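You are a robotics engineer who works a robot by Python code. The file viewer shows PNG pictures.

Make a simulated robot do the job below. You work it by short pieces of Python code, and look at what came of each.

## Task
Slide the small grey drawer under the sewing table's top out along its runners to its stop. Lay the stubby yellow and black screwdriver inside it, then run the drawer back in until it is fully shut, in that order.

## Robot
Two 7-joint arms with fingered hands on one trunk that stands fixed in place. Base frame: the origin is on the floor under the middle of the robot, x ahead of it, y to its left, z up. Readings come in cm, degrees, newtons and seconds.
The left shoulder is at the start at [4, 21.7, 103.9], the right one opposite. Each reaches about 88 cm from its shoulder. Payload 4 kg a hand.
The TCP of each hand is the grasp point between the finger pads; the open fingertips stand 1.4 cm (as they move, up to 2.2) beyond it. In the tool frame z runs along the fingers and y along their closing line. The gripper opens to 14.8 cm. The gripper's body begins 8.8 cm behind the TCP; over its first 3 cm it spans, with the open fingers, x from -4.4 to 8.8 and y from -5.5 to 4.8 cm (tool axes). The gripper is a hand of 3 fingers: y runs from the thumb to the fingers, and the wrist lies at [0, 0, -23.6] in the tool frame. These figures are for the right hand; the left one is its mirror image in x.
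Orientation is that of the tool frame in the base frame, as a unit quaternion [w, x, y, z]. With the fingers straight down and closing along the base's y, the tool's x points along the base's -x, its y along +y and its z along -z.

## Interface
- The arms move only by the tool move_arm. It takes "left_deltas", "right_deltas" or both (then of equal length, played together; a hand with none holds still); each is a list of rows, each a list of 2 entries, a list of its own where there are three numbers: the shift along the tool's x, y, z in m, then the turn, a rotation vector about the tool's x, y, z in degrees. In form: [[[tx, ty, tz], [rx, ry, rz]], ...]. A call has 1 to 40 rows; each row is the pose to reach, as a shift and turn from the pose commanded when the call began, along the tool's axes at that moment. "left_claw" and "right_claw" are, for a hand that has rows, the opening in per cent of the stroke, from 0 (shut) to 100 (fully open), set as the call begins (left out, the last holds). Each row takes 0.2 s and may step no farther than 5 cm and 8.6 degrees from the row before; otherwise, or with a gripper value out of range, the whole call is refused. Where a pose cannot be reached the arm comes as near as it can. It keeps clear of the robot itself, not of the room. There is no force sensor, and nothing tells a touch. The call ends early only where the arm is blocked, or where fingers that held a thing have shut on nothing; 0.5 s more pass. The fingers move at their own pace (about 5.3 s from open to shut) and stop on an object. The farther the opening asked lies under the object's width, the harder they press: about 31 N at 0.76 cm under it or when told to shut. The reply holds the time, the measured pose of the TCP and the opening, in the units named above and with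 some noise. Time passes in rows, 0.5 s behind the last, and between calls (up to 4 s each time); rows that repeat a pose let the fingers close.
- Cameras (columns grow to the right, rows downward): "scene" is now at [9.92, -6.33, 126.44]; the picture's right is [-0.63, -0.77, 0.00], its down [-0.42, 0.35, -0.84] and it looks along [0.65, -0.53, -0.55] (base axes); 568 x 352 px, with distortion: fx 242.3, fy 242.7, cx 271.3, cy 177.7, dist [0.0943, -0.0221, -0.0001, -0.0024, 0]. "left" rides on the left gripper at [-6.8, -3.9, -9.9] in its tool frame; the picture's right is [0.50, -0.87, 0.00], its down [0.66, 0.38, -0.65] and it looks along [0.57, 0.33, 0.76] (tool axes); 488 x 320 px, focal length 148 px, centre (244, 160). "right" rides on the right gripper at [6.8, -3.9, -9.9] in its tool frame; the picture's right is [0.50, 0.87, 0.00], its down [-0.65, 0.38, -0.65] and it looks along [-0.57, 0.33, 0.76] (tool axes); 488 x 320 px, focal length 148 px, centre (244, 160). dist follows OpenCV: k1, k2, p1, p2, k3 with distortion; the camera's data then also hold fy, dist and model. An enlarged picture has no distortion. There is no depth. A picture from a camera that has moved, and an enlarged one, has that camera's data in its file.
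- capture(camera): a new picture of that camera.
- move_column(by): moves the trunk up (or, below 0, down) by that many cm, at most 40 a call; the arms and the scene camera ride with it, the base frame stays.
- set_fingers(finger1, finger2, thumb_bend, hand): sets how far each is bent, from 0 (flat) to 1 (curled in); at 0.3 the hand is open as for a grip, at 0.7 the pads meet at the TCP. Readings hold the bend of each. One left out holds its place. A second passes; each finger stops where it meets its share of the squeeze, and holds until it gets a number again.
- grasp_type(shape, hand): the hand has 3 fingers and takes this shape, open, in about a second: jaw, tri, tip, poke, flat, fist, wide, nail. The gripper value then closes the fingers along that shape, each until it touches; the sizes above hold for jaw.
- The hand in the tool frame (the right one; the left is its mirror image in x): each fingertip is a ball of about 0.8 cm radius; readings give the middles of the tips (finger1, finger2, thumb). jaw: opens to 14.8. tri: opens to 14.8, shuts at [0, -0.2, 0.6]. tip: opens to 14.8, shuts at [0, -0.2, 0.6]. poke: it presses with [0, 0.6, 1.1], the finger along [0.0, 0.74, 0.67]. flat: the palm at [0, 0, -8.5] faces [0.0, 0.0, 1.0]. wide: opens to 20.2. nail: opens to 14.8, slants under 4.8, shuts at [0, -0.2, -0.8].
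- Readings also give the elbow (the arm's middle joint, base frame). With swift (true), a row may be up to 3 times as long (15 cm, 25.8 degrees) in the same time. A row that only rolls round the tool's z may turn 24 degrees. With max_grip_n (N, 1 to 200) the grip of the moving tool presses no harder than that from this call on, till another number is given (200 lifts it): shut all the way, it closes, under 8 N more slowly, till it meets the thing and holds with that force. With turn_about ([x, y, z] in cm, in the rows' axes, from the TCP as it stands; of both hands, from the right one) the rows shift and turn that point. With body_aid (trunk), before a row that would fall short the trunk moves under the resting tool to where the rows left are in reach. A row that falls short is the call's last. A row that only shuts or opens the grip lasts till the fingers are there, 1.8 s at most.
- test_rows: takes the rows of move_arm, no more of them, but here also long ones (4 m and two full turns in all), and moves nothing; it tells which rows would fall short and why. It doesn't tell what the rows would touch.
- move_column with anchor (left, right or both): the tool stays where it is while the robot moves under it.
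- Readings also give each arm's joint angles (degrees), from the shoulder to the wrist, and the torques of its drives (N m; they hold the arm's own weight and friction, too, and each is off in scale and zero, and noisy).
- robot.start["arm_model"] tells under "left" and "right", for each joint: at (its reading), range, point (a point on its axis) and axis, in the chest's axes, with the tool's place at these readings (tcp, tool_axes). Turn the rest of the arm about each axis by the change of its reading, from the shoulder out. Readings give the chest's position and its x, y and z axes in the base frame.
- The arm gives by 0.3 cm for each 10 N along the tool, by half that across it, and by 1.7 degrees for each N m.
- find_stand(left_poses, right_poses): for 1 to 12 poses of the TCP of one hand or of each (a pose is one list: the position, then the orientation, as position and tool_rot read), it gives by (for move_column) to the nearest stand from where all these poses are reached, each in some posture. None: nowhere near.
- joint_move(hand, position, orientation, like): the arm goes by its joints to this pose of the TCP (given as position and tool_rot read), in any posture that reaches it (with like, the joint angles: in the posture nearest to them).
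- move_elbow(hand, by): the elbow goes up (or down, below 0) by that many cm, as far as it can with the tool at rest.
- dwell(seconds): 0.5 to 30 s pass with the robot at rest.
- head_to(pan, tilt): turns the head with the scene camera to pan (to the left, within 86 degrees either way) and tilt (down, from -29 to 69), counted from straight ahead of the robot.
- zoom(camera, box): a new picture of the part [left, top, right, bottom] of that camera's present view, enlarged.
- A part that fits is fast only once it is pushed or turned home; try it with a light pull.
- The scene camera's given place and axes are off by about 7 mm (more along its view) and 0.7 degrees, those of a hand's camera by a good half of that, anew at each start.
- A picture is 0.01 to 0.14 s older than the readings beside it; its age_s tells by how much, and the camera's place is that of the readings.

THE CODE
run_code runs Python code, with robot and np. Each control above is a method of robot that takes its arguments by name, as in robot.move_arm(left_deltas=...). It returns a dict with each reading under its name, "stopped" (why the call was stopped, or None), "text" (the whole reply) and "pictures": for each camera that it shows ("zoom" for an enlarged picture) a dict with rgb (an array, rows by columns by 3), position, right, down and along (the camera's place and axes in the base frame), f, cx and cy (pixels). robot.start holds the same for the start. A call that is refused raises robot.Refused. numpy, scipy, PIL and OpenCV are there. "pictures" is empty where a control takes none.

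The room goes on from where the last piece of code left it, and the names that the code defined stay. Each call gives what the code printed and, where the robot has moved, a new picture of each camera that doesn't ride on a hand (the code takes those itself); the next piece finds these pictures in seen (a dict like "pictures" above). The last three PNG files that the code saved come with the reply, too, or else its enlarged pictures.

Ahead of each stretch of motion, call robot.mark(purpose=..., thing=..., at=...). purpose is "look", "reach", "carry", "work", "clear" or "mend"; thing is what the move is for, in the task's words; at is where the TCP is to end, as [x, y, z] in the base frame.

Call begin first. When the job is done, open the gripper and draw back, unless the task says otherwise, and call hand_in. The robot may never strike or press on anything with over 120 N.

Request:
begin()

```text
The code runs in /workdir/runs/start0.
clock: 0.0
left_position: [45.03, -4.87, 103.6]
left_tool_rot: [0.0, 0.0, 1.0, 0.001]
left_gripper_width: 14.8
left_shape: jaw
left_bend: [0.3, 0.3, 0.3]
left_fingertips: [[-7.09, 4.05, 0.61], [7.09, 4.15, 0.47], [0.01, -8.19, 0.61]]
left_joint angles: [121.0, 4.2, -91.1, 78.8, -100.6, 119.5, -54.5]
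left_joint torques: [17.08, 2.9, 5.76, -1.7, 0.09, -0.11, 0.02]
left_elbow: [35.28, 21.51, 122.68]
right_position: [16.47, -58.98, 104.32]
right_tool_rot: [-0.001, 0.0, 1.0, 0.001]
right_gripper_width: 14.81
right_shape: jaw
right_bend: [0.3, 0.3, 0.3]
right_fingertips: [[7.18, 4.09, 0.59], [-7.08, 4.05, 0.63], [-0.09, -8.29, 0.63]]
right_joint angles: [123.7, 18.4, 63.8, 101.6, 16.4, 117.9, -78.9]
right_joint torques: [9.79, -6.52, -5.54, -2.96, 0.17, 0.03, -0.04]
right_elbow: [31.49, -35.72, 123.83]
trunk travel left (down, up): [-20.8, 29.8]
chest position: [0.37, -0.13, 103.77]
chest axes: [[1.0, 0.0002, -0.004], [-0.0002, 1.0, 0.0019], [0.004, -0.0019, 1.0]]
head pan, tilt: [-39.4, 33.0]
at 0 s; pictures: scene
```

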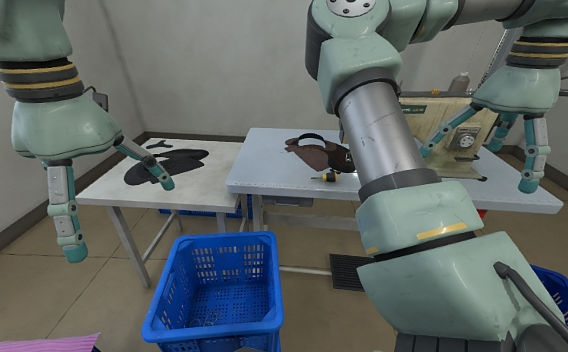

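```python
from PIL import Image
import json
s=robot.start
print({k:v for k,v in s.items() if k not in('pictures','text')})
def save(p,name,scale=1):
    im=Image.fromarray(p['rgb'].astype(np.uint8))
    if scale!=1: im=im.resize((int(im.width*scale),int(im.height*scale)),Image.LANCZOS)
    im.save(name)
sc0=robot.capture(camera='scene')['pictures']['scene']
print({k:v for k,v in sc0.items() if k!='rgb'})
save(sc0,'a.png',2.5)
l=robot.capture(camera='left')['pictures']['left']; save(l,'l.png',2)
r=robot.capture(camera='right')['pictures']['right']; save(r,'r.png',2)
```

```text
{'stopped': None, 'clock': 0.0, 'left_position': [45.03, -4.87, 103.6], 'left_tool_rot': [0.0, 0.0, 1.0, 0.001], 'left_gripper_width': 14.8, 'left_shape': 'jaw', 'left_bend': [0.3, 0.3, 0.3], 'left_fingertips': [[-7.09, 4.05, 0.61], [7.09, 4.15, 0.47], [0.01, -8.19, 0.61]], 'left_joint angles': [121.0, 4.2, -91.1, 78.8, -100.6, 119.5, -54.5], 'left_joint torques': [17.08, 2.9, 5.76, -1.7, 0.09, -0.11, 0.02], 'left_elbow': [35.28, 21.51, 122.68], 'right_position': [16.47, -58.98, 104.32], 'right_tool_rot': [-0.001, 0.0, 1.0, 0.001], 'right_gripper_width': 14.81, 'right_shape': 'jaw', 'right_bend': [0.3, 0.3, 0.3], 'right_fingertips': [[7.18, 4.09, 0.59], [-7.08, 4.05, 0.63], [-0.09, -8.29, 0.63]], 'right_joint angles': [123.7, 18.4, 63.8, 101.6, 16.4, 117.9, -78.9], 'right_joint torques': [9.79, -6.52, -5.54, -2.96, 0.17, 0.03, -0.04], 'right_elbow': [31.49, -35.72, 123.83], 'trunk travel left (down, up)': [-20.8, 29.8], 'chest position': [0.37, -0.13, 103.77], 'chest axes': [[1.0, 0.0002, -0.004], [-0.0002, 1.0, 0.0019], [0.004, -0.0019, 1.0]], 'head pan, tilt': [-39.4, 33.0], 'arm_model': {'left': {'at': [120.95, 4.25, -91.1, 78.84, -100.6, 119.5, -54.47], 'range': [[-66.0, 170.0], [-23.0, 147.0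], [-147.0, 147.0], [2.0, 144.0], [-164.0, 164.0], [-164.0, 164.0], [-172.0, 172.0]], 'point': [[3.59, 14.84, 0.07], [3.59, 21.85, 0.06], [12.94, 22.67, 5.71], [34.97, 21.59, 18.98], [39.55, 13.83, 21.58], [44.03, -4.37, 23.91], [44.07, -4.39, 18.41]], 'axis': [[0.0, -1.0, 0.0019], [-0.5177, 0.0016, 0.8555], [-0.8532, -0.075, -0.5162], [0.5164, 0.0175, -0.8562], [-0.2371, 0.9636, -0.1233], [0.4995, 0.7062, 0.5018], [-0.007, 0.0026, 1.0]], 'slides': [False, False, False, False, False, False, False], 'tcp': [44.2, -4.43, 0.34], 'tool_axes': [[-1.0, -0.0002, -0.007], [-0.0002, 1.0, -0.0026], [0.007, -0.0026, -1.0]]}, 'right': {'at': [123.67, 18.42, 63.85, 101.59, 16.37, 117.91, -78.93], 'range': [[-66.0, 170.0], [-23.0, 147.0], [-147.0, 147.0], [2.0, 144.0], [-164.0, 164.0], [-164.0, 164.0], [-172.0, 172.0]], 'point': [[3.59, -14.45, 0.12], [3.59, -21.46, 0.14], [12.22, -24.91, 5.94], [30.91, -35.53, 20.11], [27.34, -43.82, 22.67], [15.44, -58.37, 24.54], [15.48, -58.39, 19.04]], 'axis': [[0.0, -1.0, 0.0019], [0.5577, -0.0016, -0.83], [0.7875, -0.3151, 0.5297], [0.3849, -0.4197, -0.822], [-0.6297, -0.7706, 0.0986], [0.1695, -0.8512, -0.4967], [0.0069, -0.0027, -1.0]], 'slides': [False, False, False, False, False, False, False], 'tcp': [15.6, -58.44, 0.97], 'tool_axes': [[-1.0, 0.0001, -0.0069], [0.0001, 1.0, -0.0027], [0.0069, -0.0027, -1.0]]}}}
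{'position': array([  9.92,  -6.33, 126.44]), 'right': array([-0.6342, -0.7732,  0.0011]), 'down': array([-0.4243,  0.3469, -0.8365]), 'along': array([ 0.6464, -0.5309, -0.548 ]), 'f': 242.3, 'cx': 271.3, 'cy': 177.7, 'fy': 242.7, 'dist': array([ 0.0943, -0.0221, -0.0001, -0.0024,  0.    ]), 'model': 'radial', 'age_s': 0.123}
at 0 s; pictures: a.png, l.png, r.png
```

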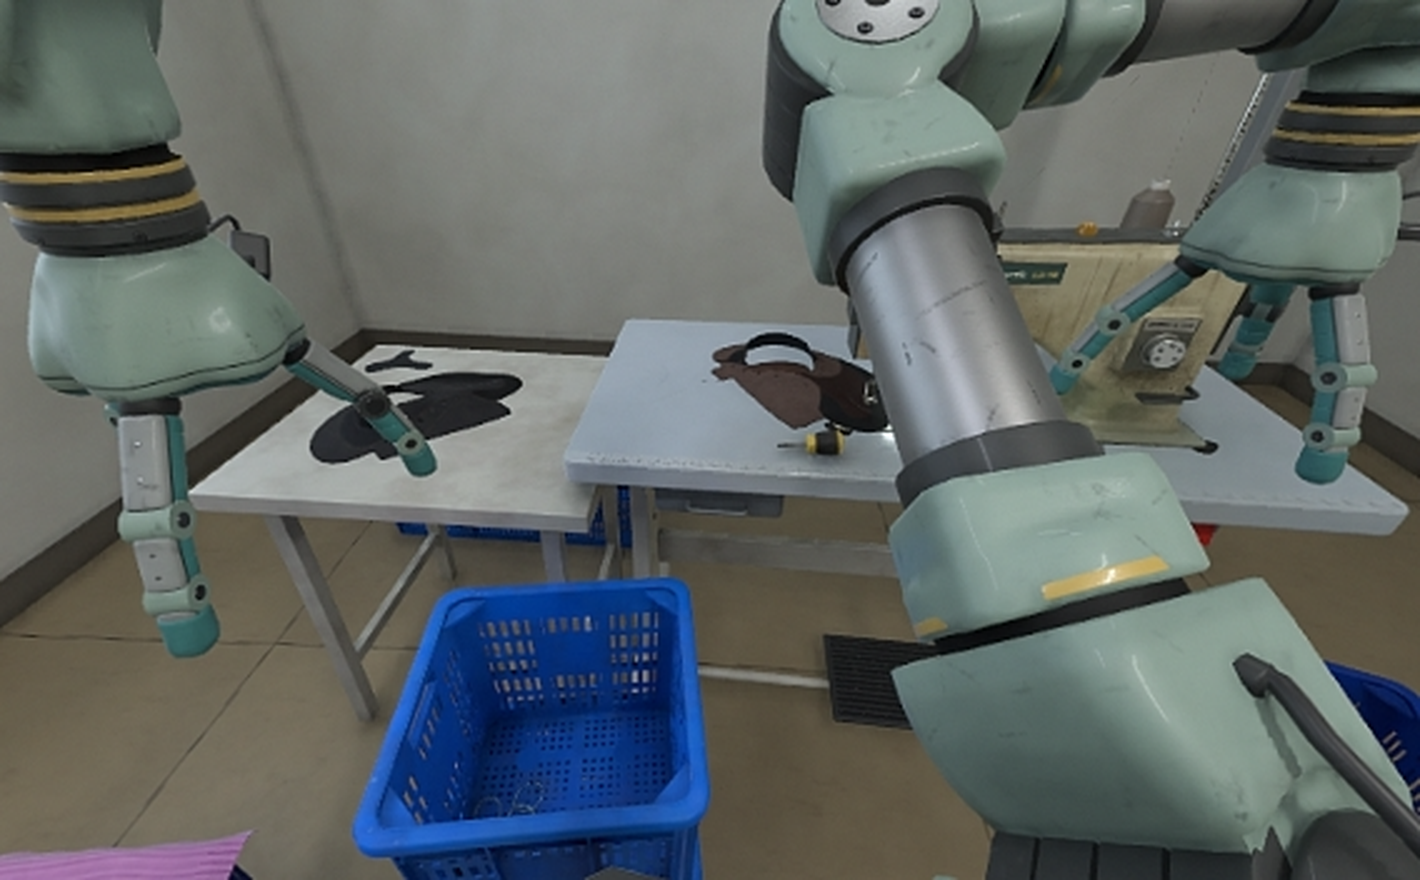

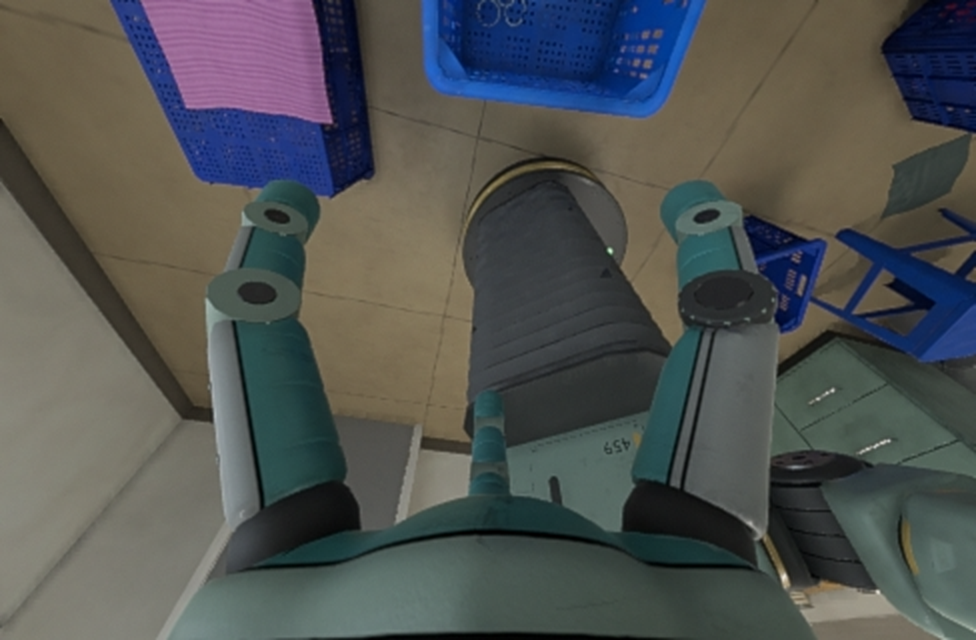

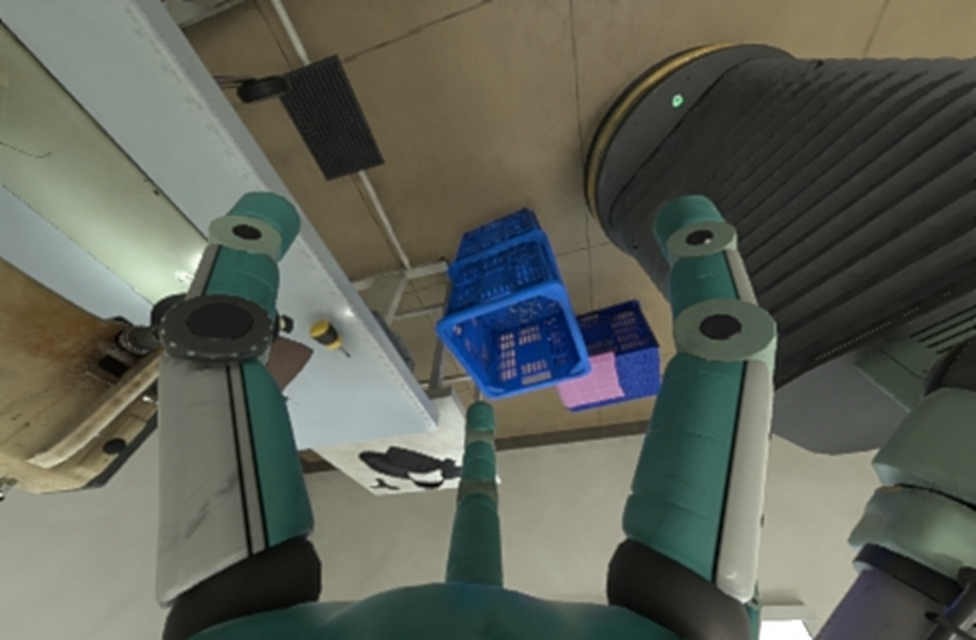

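```python
z1=robot.zoom(camera='scene',box=[250,160,350,222])['pictures']['zoom']; save(z1,'z1.png',2)
print({k:v for k,v in z1.items() if k!='rgb'},z1['rgb'].shape)
z2=robot.zoom(camera='right',box=[140,130,260,230])['pictures']['zoom']; save(z2,'z2.png',2)
print({k:v for k,v in z2.items() if k!='rgb'},z2['rgb'].shape)
z3=robot.zoom(camera='scene',box=[255,185,320,220])['pictures']['zoom']; save(z3,'z3.png',2)
print({k:v for k,v in z3.items() if k!='rgb'},z3['rgb'].shape)
print({k:v for k,v in r.items() if k!='rgb'})
print({k:v for k,v in l.items() if k!='rgb'})
```

```text
{'position': array([  9.92,  -6.33, 126.44]), 'right': array([-0.6342, -0.7732,  0.0011]), 'down': array([-0.4243,  0.3469, -0.8365]), 'along': array([ 0.6464, -0.5309, -0.548 ]), 'f': 1377.7, 'cx': 122.3, 'cy': 100.4, 'age_s': 0.123} (351, 568, 3)
{'position': array([  9.56, -62.68, 114.4 ]), 'right': array([-0.5015,  0.8652,  0.0009]), 'down': array([0.655 , 0.379 , 0.6537]), 'along': array([ 0.5652,  0.3284, -0.7567]), 'f': 472.6, 'cx': 384.8, 'cy': 96.0, 'age_s': 0.119} (320, 488, 3)
{'position': array([  9.92,  -6.33, 126.44]), 'right': array([-0.6342, -0.7732,  0.0011]), 'down': array([-0.4243,  0.3469, -0.8365]), 'along': array([ 0.6464, -0.5309, -0.548 ]), 'f': 2122.7, 'cx': 142.6, 'cy': -41.0, 'age_s': 0.123} (351, 568, 3)
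{'position': array([  9.56, -62.68, 114.4 ]), 'right': array([-0.5015,  0.8652,  0.0009]), 'down': array([0.655 , 0.379 , 0.6537]), 'along': array([ 0.5652,  0.3284, -0.7567]), 'f': 147.7, 'cx': 244.0, 'cy': 160.0, 'age_s': 0.119}
{'position': array([ 51.87,  -8.65, 113.58]), 'right': array([-4.990e-01, -8.666e-01, -7.000e-04]), 'down': array([-0.6553,  0.3768,  0.6546]), 'along': array([-0.5671,  0.327 , -0.7559]), 'f': 147.7, 'cx': 244.0, 'cy': 160.0, 'age_s': 0.111}
at 0 s; pictures: z1.png, z2.png, z3.png
```

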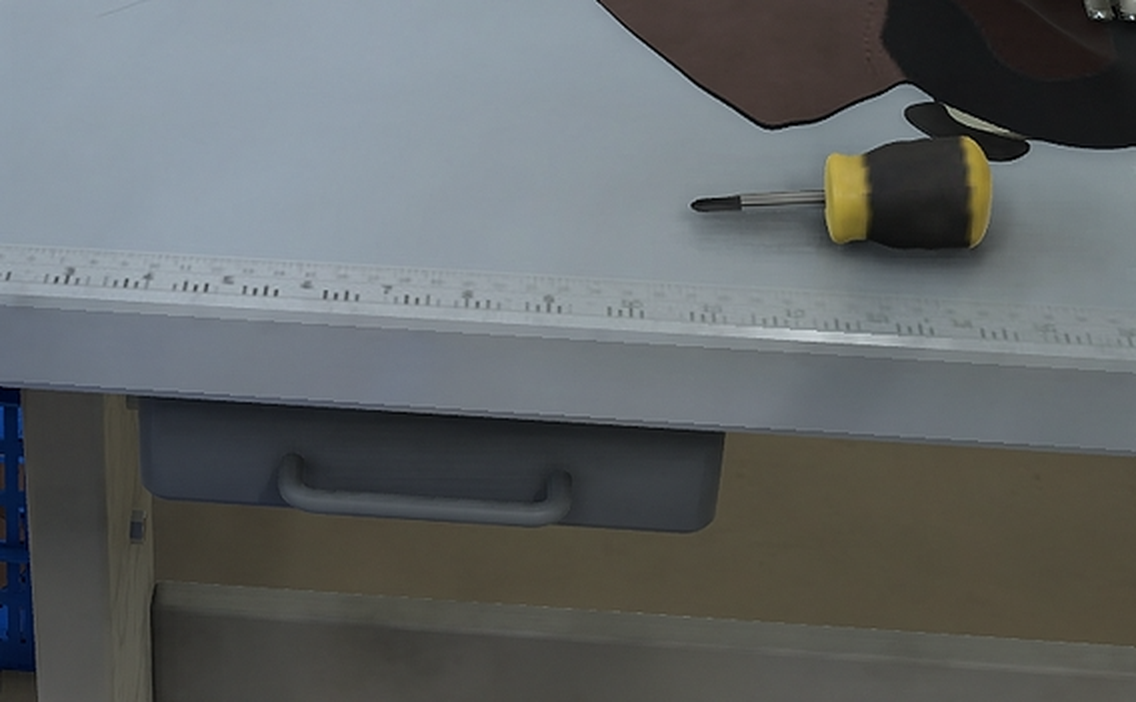

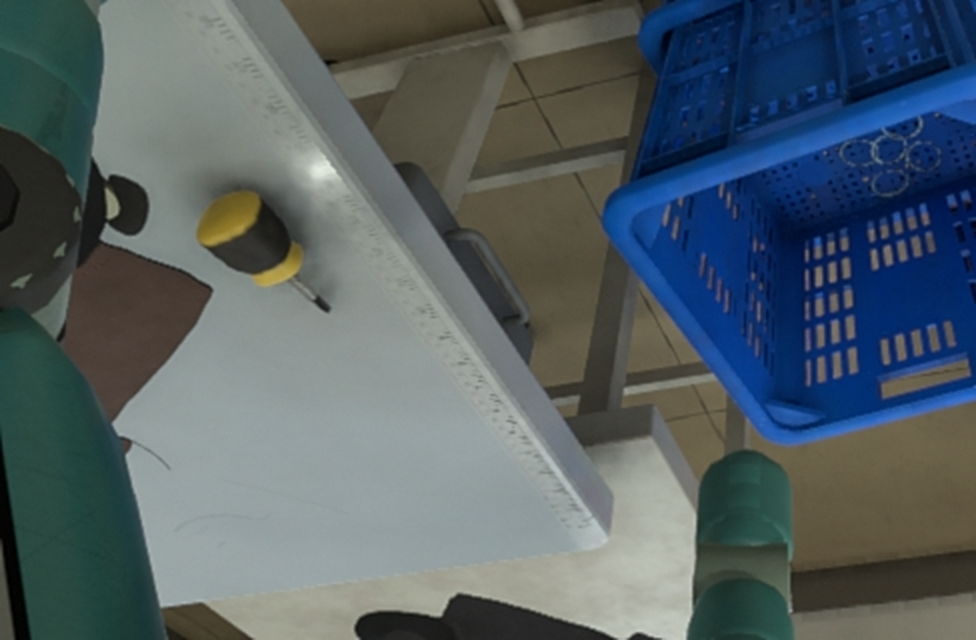

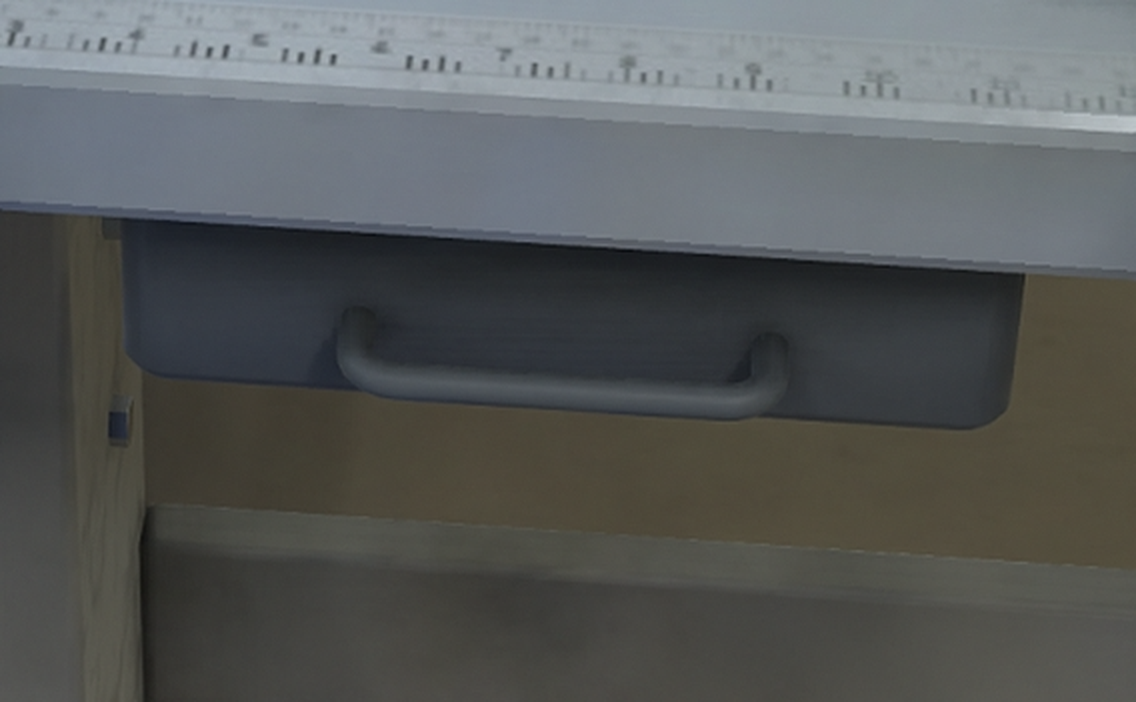

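```python
import cv2
from scipy.spatial.transform import Rotation as Rot
np.set_printoptions(precision=2,suppress=True)
def ray(p,u,v,scale=1):
    u=(u+0.5)/scale-0.5 if scale!=1 else u; v=(v+0.5)/scale-0.5 if scale!=1 else v
    fy=p.get('fy',p['f'])
    if 'dist' in p and p['dist'] is not None:
        K=np.array([[p['f'],0,p['cx']],[0,fy,p['cy']],[0,0,1.]])
        x,y=cv2.undistortPoints(np.array([[[u,v]]],float),K,np.array(p['dist'],float))[0,0]
    else:
        x=(u-p['cx'])/p['f']; y=(v-p['cy'])/fy
    d=np.array(p['along'])+x*np.array(p['right'])+y*np.array(p['down'])
    return np.array(p['position'],float),d/np.linalg.norm(d)
def tri(*rays):
    A=np.zeros((3,3));b=np.zeros(3)
    for o,d in rays:
        M=np.eye(3)-np.outer(d,d);A+=M;b+=M@o
    x=np.linalg.solve(A,b)
    return x,[round(float(np.linalg.norm(np.cross(x-o,d))),2) for o,d in rays]
def onz(rr,z):
    o,d=rr; return o+d*(z-o[2])/d[2]
def proj(p,X,scale=1):
    X=np.atleast_2d(np.array(X,float))-np.array(p['position'])
    c=np.stack([X@p['right'],X@p['down'],X@p['along']],1)
    fy=p.get('fy',p['f'])
    K=np.array([[p['f'],0,p['cx']],[0,fy,p['cy']],[0,0,1.]])
    uv=cv2.projectPoints(c,np.zeros(3),np.zeros(3),K,np.array(p['dist'],float) if p.get('dist') is not None else np.zeros(5))[0][:,0]
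    return (uv+0.5)*scale-0.5
print('tip',tri(ray(z1,691,206,2),ray(z2,329,311,2)))
print('shaft base',tri(ray(z1,826,198,2),ray(z2,286,272,2)))
print('butt',tri(ray(z1,992,192,2),ray(z2,227,216,2)))
print('leather corner',tri(ray(z1,768,128,2),ray(z2,213,290,2)))
print('handle R base',tri(ray(z1,560,479,2),ray(z2,450,236,2)))
print('handle L base',tri(ray(z1,292,462,2),ray(z2,506,323,2)))
print('handle R corner',tri(ray(z1,553,510,2),ray(z2,474,237,2)))
print('handle L corner',tri(ray(z1,296,495,2),ray(z2,525,317,2)))
print('table corner',tri(ray(sc0,566,459,2.5),ray(z2,607,544,2)))
print('crate far right corner',tri(ray(sc0,684,581,2.5),ray(z2,605,210,2)))
print('crate far left corner',tri(ray(sc0,445,592,2.5),ray(z2,780,443,2)))
print('crate near right corner',tri(ray(sc0,706,810,2.5),ray(r,560,282,2)))
print('crate near left corner',tri(ray(sc0,360,840,2.5),ray(r,589,370,2)))
```

```text
tip (array([ 57.8 , -64.24,  77.72]), [0.22, 0.22])
shaft base (array([ 54.65, -66.96,  78.53]), [0.18, 0.18])
butt (array([ 50.87, -70.25,  79.36]), [0.13, 0.13])
leather corner (array([ 59.98, -70.43,  77.2 ]), [0.21, 0.21])
handle R base (array([ 58.  , -59.39,  68.78]), [0.29, 0.29])
handle L base (array([ 64.37, -53.17,  68.77]), [0.23, 0.23])
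handle R corner (array([ 56.96, -57.99,  68.97]), [0.2, 0.2])
handle L corner (array([ 63.03, -52.2 ,  68.75]), [0.19, 0.19])
table corner (array([ 75.35, -39.25,  76.93]), [0.25, 0.25])
crate far right corner (array([ 60.14, -48.79,  58.31]), [0.37, 0.37])
crate far left corner (array([ 80.83, -20.4 ,  58.33]), [0.49, 0.49])
crate near right corner (array([ 33.87, -30.07,  58.29]), [0.38, 0.38])
crate near left corner (array([54.77, -1.8 , 57.25]), [0.52, 0.52])
at 0 s; pictures: none, as the robot has not moved
```

```python
for zt in (77,):
    pts=[onz(ray(sc0,u,v,2.5),zt) for u,v in [(570,460),(893,481),(1190,501),(1405,512)]]
    print(np.array(pts))
    d=pts[0]-pts[-1];print(np.degrees(np.arctan2(d[1],d[0])))
    pts=[onz(ray(z1,u,v,2),zt) for u,v in [(0,300),(1135,358)]]
    print(np.array(pts));d=pts[0]-pts[-1];print(np.degrees(np.arctan2(d[1],d[0])))
    pts=[onz(ray(z2,u,v,2),zt) for u,v in [(603,533),(225,0)]]
    print(np.array(pts));d=pts[0]-pts[-1];print(np.degrees(np.arctan2(d[1],d[0])))
z4=robot.zoom(camera='scene',box=[460,160,568,227])['pictures']['zoom']; save(z4,'z4.png',2)
z5=robot.zoom(camera='right',box=[175,145,225,195])['pictures']['zoom']; save(z5,'z5.png',2)
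z6=robot.zoom(camera='scene',box=[210,120,370,220])['pictures']['zoom']; save(z6,'z6.png',2)
```

```text
[[  75.07  -39.69   77.  ]
 [  43.01  -71.05   77.  ]
 [  17.71  -95.81   77.  ]
 [   1.8  -112.4    77.  ]]
44.77596155494711
[[ 68.73 -44.79  77.  ]
 [ 44.59 -69.53  77.  ]]
45.70803134191347
[[ 73.39 -40.3   77.  ]
 [ 39.85 -73.09  77.  ]]
44.34609177229384
at 0 s; pictures: z4.png, z5.png, z6.png
```

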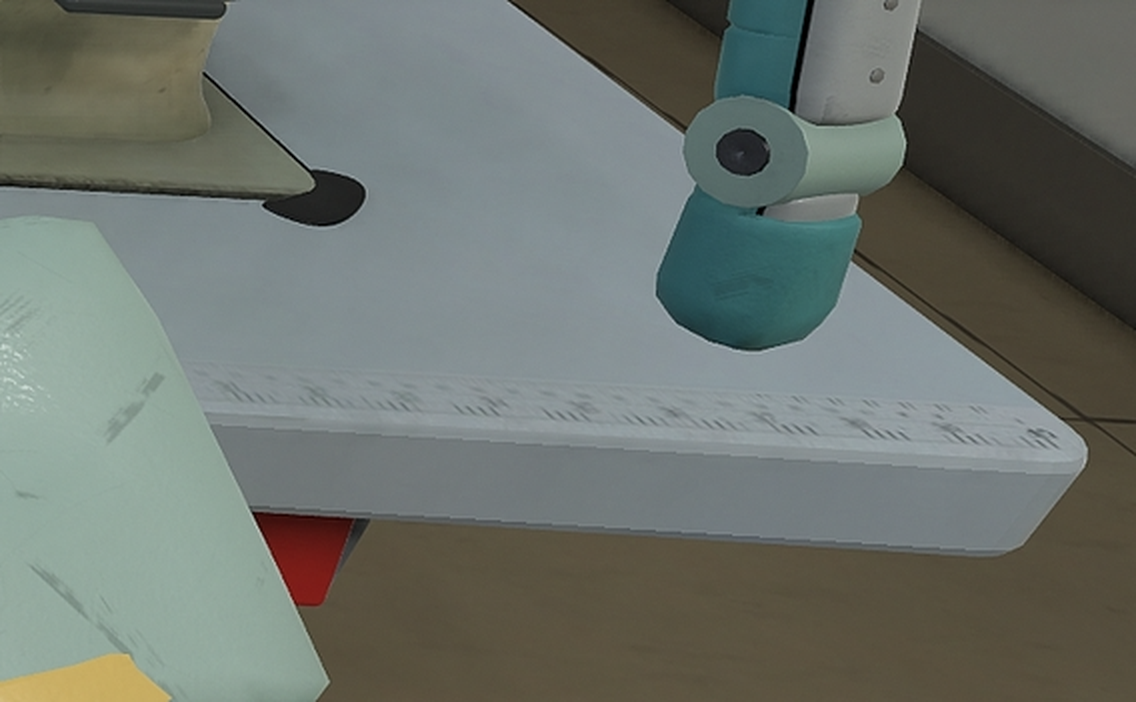

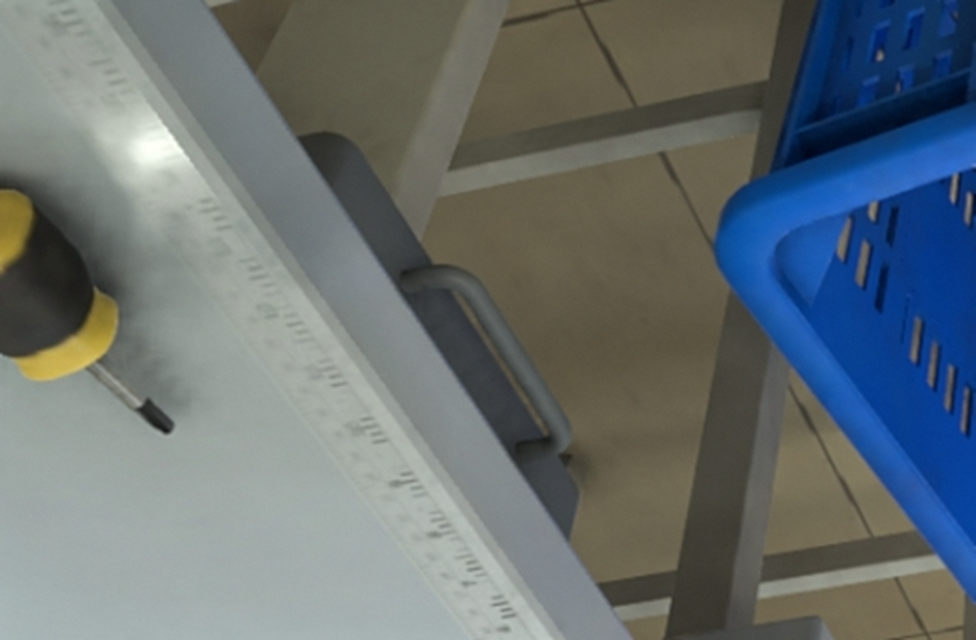

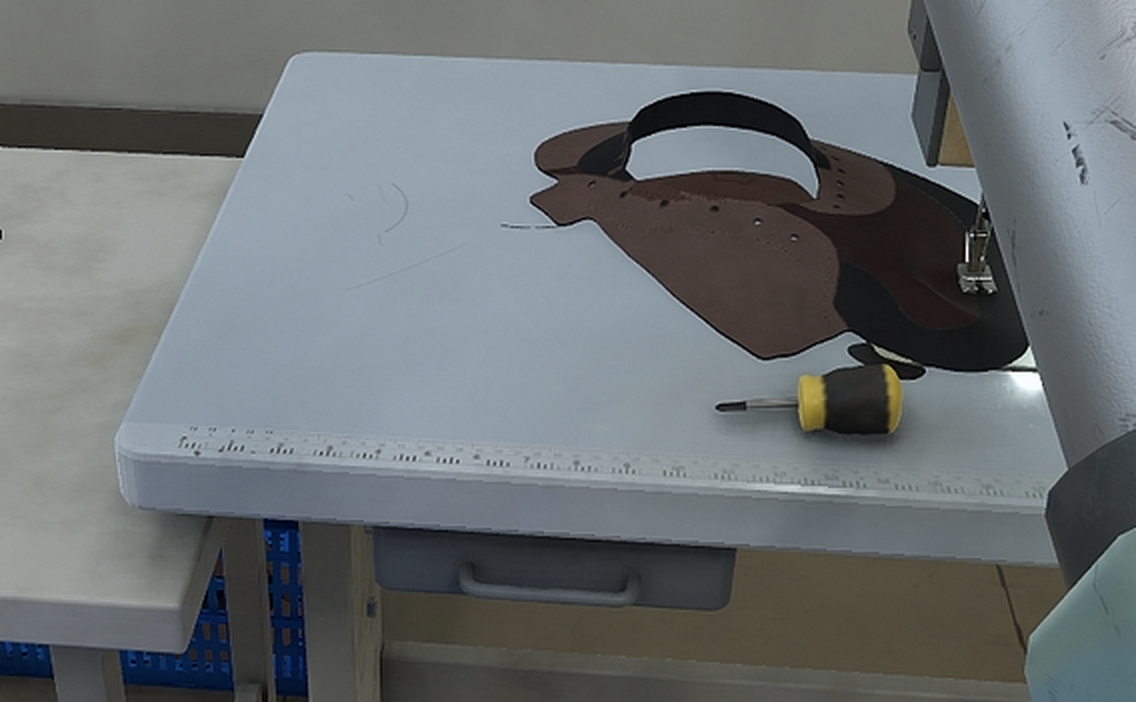

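```python
from scipy.optimize import least_squares
th=np.radians(44.7)
E=np.array([np.cos(th),np.sin(th),0]);N=np.array([np.sin(th),-np.cos(th),0]);Z=np.array([0,0,1.])
def T(X): X=np.array(X,float); return np.stack([X@E,X@N,X[...,2]],-1)
def W(a,b,z): return a*E+b*N+z*Z
def onb(rr,b):
    o,d=rr; return o+d*(b-o@N)/(d@N)
AM=s['arm_model']['right']
def fk(q,chest_p,chest_R=np.eye(3),AM=AM):
    R=np.eye(3);t=np.zeros(3);pts=[]
    for i in range(7):
        p=np.array(AM['point'][i]);a=np.array(AM['axis'][i]);a/=np.linalg.norm(a)
        pts.append(R@p+t)
        Ri=Rot.from_rotvec(a*np.radians(q[i]-AM['at'][i])).as_matrix()
        t=R@(p-Ri@p)+t;R=R@Ri
    P=R@np.array(AM['tcp'])+t;Rt=R@np.array(AM['tool_axes']).T
    return chest_R@P+chest_p,chest_R@Rt,np.array(pts)@chest_R.T+chest_p
cp=np.array(s['chest position']);cR=np.array(s['chest axes']).T
print(fk(s['right_joint angles'],cp,cR))
def quat(R):
    x,y,z,w=Rot.from_matrix(R).as_quat();return [float(w),float(x),float(y),float(z)]
def mat(q): return Rot.from_quat([q[1],q[2],q[3],q[0]]).as_matrix()
def frame(z,y):
    z=z/np.linalg.norm(z);y=y-z*(y@z);y=y/np.linalg.norm(y);return np.stack([np.cross(y,z),y,z],1)
for nm,r1,r2 in [('Rbase',ray(z3,770,346,2),ray(z5,408,281,2)),('Lbase',ray(z3,359,320,2),ray(z5,519,451,2)),('drawer BR',ray(z3,995,422,2),ray(z5,335,134,2))]:
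    X,e=tri(r1,r2);print(nm,X,T(X),e)
print('bar z3',T(onz(ray(z3,420,383,2),68.8)),T(onz(ray(z3,700,401,2),68.8)))
print('bar z5',T(onz(ray(z5,487,312,2),68.8)),T(onz(ray(z5,547,408,2),68.8)))
print('base z3',T(onz(ray(z3,770,346,2),68.8)),T(onz(ray(z3,359,320,2),68.8)))
print('base z5',T(onz(ray(z5,408,281,2),68.8)),T(onz(ray(z5,519,451,2),68.8)))
print('front',[T(onb(ray(z3,u,v,2),83.1)) for u,v in [(122,220),(127,350),(170,378),(960,429),(1010,405),(1024,275)]])
print('table lower edge',T(onb(ray(z3,568,243,2),80.5)),T(onb(ray(z3,568,118,2),80.5)))
print('foot',T(onz(ray(z6,978,292,2),77.3)))
for X in ([57.8,-64.24,77.72],[54.65,-66.96,78.53],[50.87,-70.25,79.36],[60.14,-48.79,58.3],[33.87,-30.07,58.3],[80.8,-20.4,58.3],[4,-21.7,103.9]): print(T(X))
for tilt in (0,5,10,15,20):
    t_=np.radians(tilt)
    R=frame(-Z*np.cos(t_)+N*np.sin(t_),E)
    print(tilt,robot.find_stand(right_poses=[[52.9,-68.5,80.0]+quat(R)])['text'])
```

```text
(array([ 15.98, -58.58, 104.6 ]), array([[-1.,  0.,  0.],
       [ 0.,  1., -0.],
       [-0., -0., -1.]]), array([[  3.96, -14.58, 103.85],
       [  3.96, -21.59, 103.85],
       [ 12.62, -25.05, 109.62],
       [ 31.36, -35.68, 123.71],
       [ 27.8 , -43.97, 126.27],
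       [ 15.9 , -58.52, 128.17],
       [ 15.93, -58.54, 122.67]]))
Rbase [ 58.11 -59.46  68.73] [-0.52 83.14 68.73] [0.25, 0.25]
Lbase [ 64.51 -53.32  68.61] [ 8.35 83.28 68.61] [0.23, 0.23]
drawer BR [ 55.   -63.41  66.62] [-5.5  83.76 66.62] [0.19, 0.19]
bar z3 [ 6.95 81.39 68.8 ] [ 1.02 81.42 68.8 ]
bar z5 [ 1.17 80.93 68.8 ] [ 6.07 80.97 68.8 ]
base z3 [-0.43 83.42 68.8 ] [ 8.43 83.38 68.8 ]
base z5 [-0.81 82.83 68.8 ] [ 7.91 82.9  68.8 ]
front [array([13.51, 83.1 , 71.32]), array([13.48, 83.1 , 67.77]), array([12.54, 83.1 , 67.06]), array([-4.62, 83.1 , 67.12]), array([-5.61, 83.1 , 67.88]), array([-5.57, 83.1 , 71.4 ])]
table lower edge [ 3.94 80.5  73.47] [ 4.06 80.5  76.6 ]
foot [-19.74 101.35  77.3 ]
[-4.1  86.32 77.72]
[-8.25 86.04 78.53]
[-13.26  85.72  79.36]
[ 8.43 76.98 58.3 ]
[ 2.92 45.2  58.3 ]
[43.08 71.33 58.3 ]
[-12.42  18.24 103.9 ]
0 by: None
5 by: None
10 by: None
15 by: None
20 by: 0.0
at 0 s; pictures: scene
```

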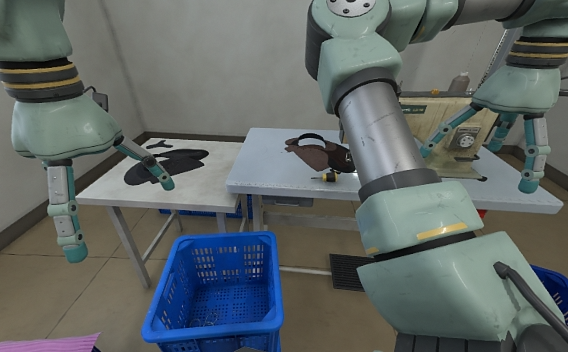

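```python
cmdP=np.array(s['right_position'],float);cmdR=mat(s['right_tool_rot'])
def rows_of(poses,P0=None,R0=None):
    P0=cmdP if P0 is None else P0;R0=cmdR if R0 is None else R0
    return [[(R0.T@(P-P0)/100).tolist(),np.degrees(Rot.from_matrix(R0.T@R).as_rotvec()).tolist()] for P,R in poses]
def ease(n,k=0.25):
    t=np.linspace(0,1,2001);v=np.minimum(1,np.minimum(t,1-t)/k);v=np.sin(v*np.pi/2);c=np.cumsum(v);c/=c[-1]
    return np.interp(np.arange(1,n+1)/n,t,c)
def slerp(R0,R1,u): return R0@Rot.from_rotvec(Rot.from_matrix(R0.T@R1).as_rotvec()*u).as_matrix()
def line(P1,R1,n,P0=None,R0=None,k=0.25):
    P0=cmdP if P0 is None else P0;R0=cmdR if R0 is None else R0
    return [(P0+(P1-P0)*u,slerp(R0,R1,u)) for u in ease(n,k)]
def steps(poses):
    ps=[(cmdP,cmdR)]+list(poses)
    return max(np.linalg.norm(b[0]-a[0]) for a,b in zip(ps,ps[1:])),max(np.degrees(Rot.from_matrix(a[1].T@b[1]).magnitude()) for a,b in zip(ps,ps[1:]))
log=[]
def show(o):
    P=np.array(o['right_position']);R=mat(o['right_tool_rot'])
    print('t',o['clock'],'stopped',o['stopped'],'T',T(P),'cmd',T(cmdP),'err',T(P-cmdP),'rot err',np.degrees(Rot.from_matrix(cmdR.T@R).as_rotvec()))
    for k in ('right_gripper_width','right_bend','right_fingertips','right_joint angles','right_joint torques','chest position'): print(' ',k,o.get(k))
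    print('  elbow T',T(o['right_elbow']))
def go(poses,**kw):
    global cmdP,cmdR,last
    o=robot.move_arm(right_deltas=rows_of(poses),**kw)
    cmdP,cmdR=poses[-1][0].copy(),poses[-1][1].copy();last=o;log.append(o);show(o)
    if o['stopped']: print(o['text'])
    return o
t_=np.radians(4)
Rh=frame(N*np.cos(t_)-Z*np.sin(t_),-Z)
p1=line(W(3.9,72,69.0),Rh,20)
print(steps(p1))
print(robot.test_rows(right_deltas=rows_of(p1+[(W(3.9,b,68.4),Rh) for b in (76,81,76,71,66,61,56,51)]))['text'])
```

```text
(np.float64(3.188869786551409), np.float64(5.805293359136388))
right hand would fall short: row 28 (row 28: the arm would meet the robot's body; short by 4.9 cm and 0.0 degrees; no clear posture reaches the last pose from here; it does with the tool turned by [-8.0, -7.0, -11.0] degrees about the base axes; with body_aid the robot looks for a place from which the rows are in reach)
right fingertips at the last pose, as now bent (base frame): [[33.8, -38.5, 64.4], [43.8, -28.6, 64.4], [39.4, -34.1, 76.7]]
at 0 s; pictures: scene
```

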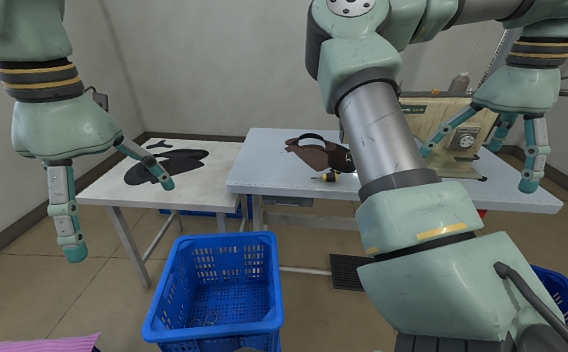

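```python
robot.mark(purpose='reach',thing='handle of the small grey drawer',at=W(3.9,81,68.4).tolist())
o=go(p1,right_claw=28)
r1=robot.capture(camera='right')['pictures']['right']; save(r1,'r.png',2)
sc1=robot.capture(camera='scene')['pictures']['scene']; save(sc1,'a.png',2.5)
print(proj(r1,[W(3.9,81.2,68.8),W(-0.5,83.2,68.8),W(8.35,83.2,68.8)]))
```

```text
t 5.9 stopped None T [ 3.78 71.75 69.16] cmd [ 3.9 72.  69. ] err [-0.12 -0.25  0.16] rot err [-0.03  0.06 -0.  ]
  right_gripper_width 4.11
  right_bend [0.59, 0.59, 0.59]
  right_fingertips [[2.47, 1.39, 0.57], [-2.53, 1.41, 0.62], [-0.02, -2.92, 0.57]]
  right_joint angles [4.8, 1.5, 16.9, 98.2, 109.5, 38.2, 48.4]
  right_joint torques [7.89, 3.78, 0.13, 6.25, -0.19, -0.4, -0.07]
  chest position [0.39, -0.14, 103.81]
  elbow T [-9.34 23.66 67.98]
[[242.94 109.  ]
 [259.27  73.01]
 [228.55 127.14]]
at 6 s; pictures: scene, r.png, a.png
```

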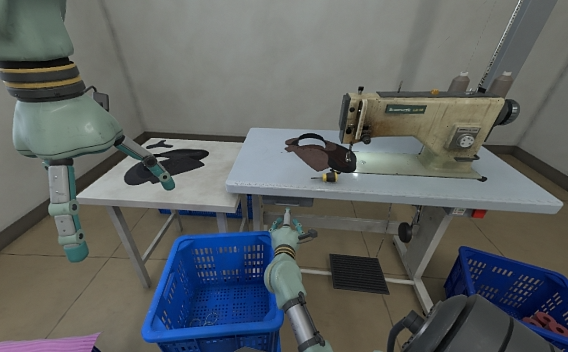

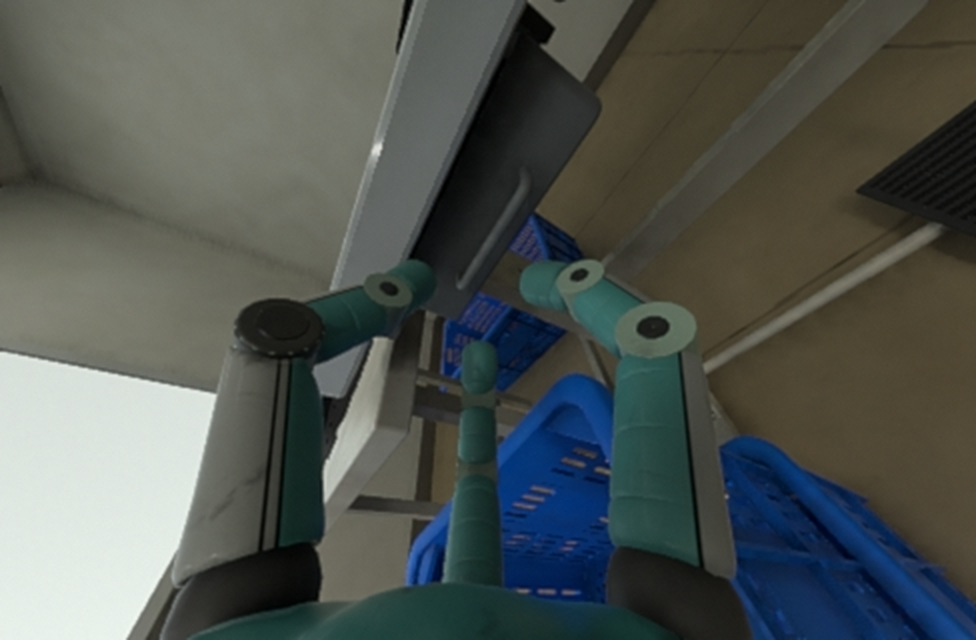

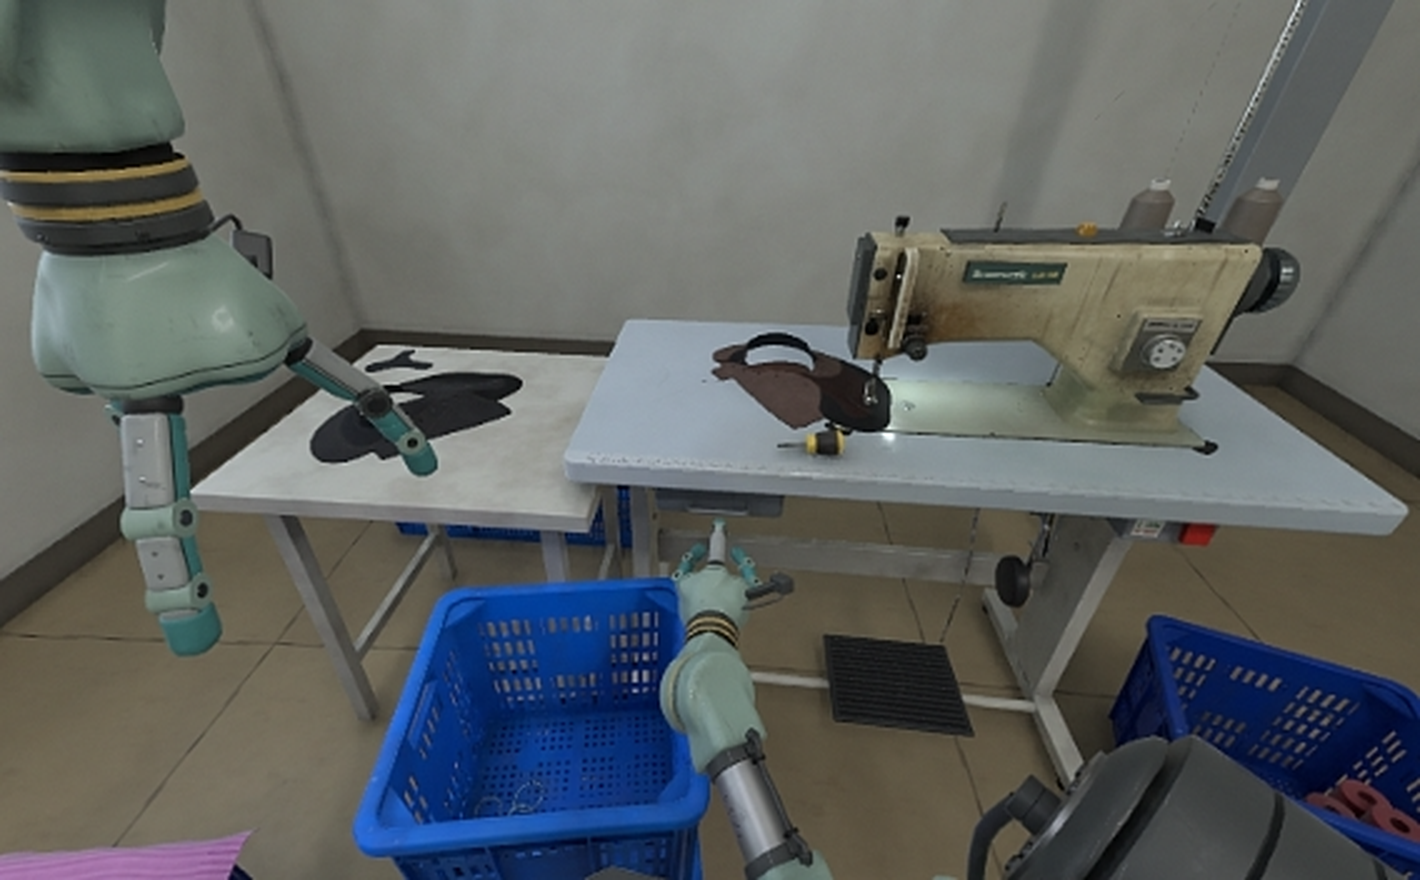

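```python
def bright(p,name,scale=2,g=0.6):
    im=(255*(p['rgb']/255.)**g).astype(np.uint8);im=Image.fromarray(im);im.resize((im.width*scale,im.height*scale),Image.LANCZOS).save(name)
y1=robot.zoom(camera='right',box=[190,75,310,155])['pictures']['zoom']; bright(y1,'z1.png')
y2=robot.zoom(camera='right',box=[130,0,374,160])['pictures']['zoom']; bright(y2,'z2.png')
y3=robot.zoom(camera='scene',box=[240,185,340,247])['pictures']['zoom']; bright(y3,'z3.png',g=0.8)
for y in (y1,y2,y3): print({k:v for k,v in y.items() if k!='rgb'})
```

```text
{'position': array([ 41.53, -46.13,  73.93]), 'right': array([-0.4 , -0.31, -0.86]), 'down': array([-0.01,  0.94, -0.33]), 'along': array([ 0.92, -0.12, -0.38]), 'f': 590.7, 'cx': 220.0, 'cy': 340.0, 'age_s': 0.11}
{'position': array([ 41.53, -46.13,  73.93]), 'right': array([-0.4 , -0.31, -0.86]), 'down': array([-0.01,  0.94, -0.33]), 'along': array([ 0.92, -0.12, -0.38]), 'f': 295.4, 'cx': 228.0, 'cy': 320.0, 'age_s': 0.11}
{'position': array([  9.9 ,  -6.21, 126.41]), 'right': array([-0.63, -0.77,  0.  ]), 'down': array([-0.42,  0.35, -0.84]), 'along': array([ 0.65, -0.53, -0.55]), 'f': 1382.0, 'cx': 178.2, 'cy': -40.9, 'age_s': 0.113}
at 6 s; pictures: z1.png, z2.png, z3.png
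```

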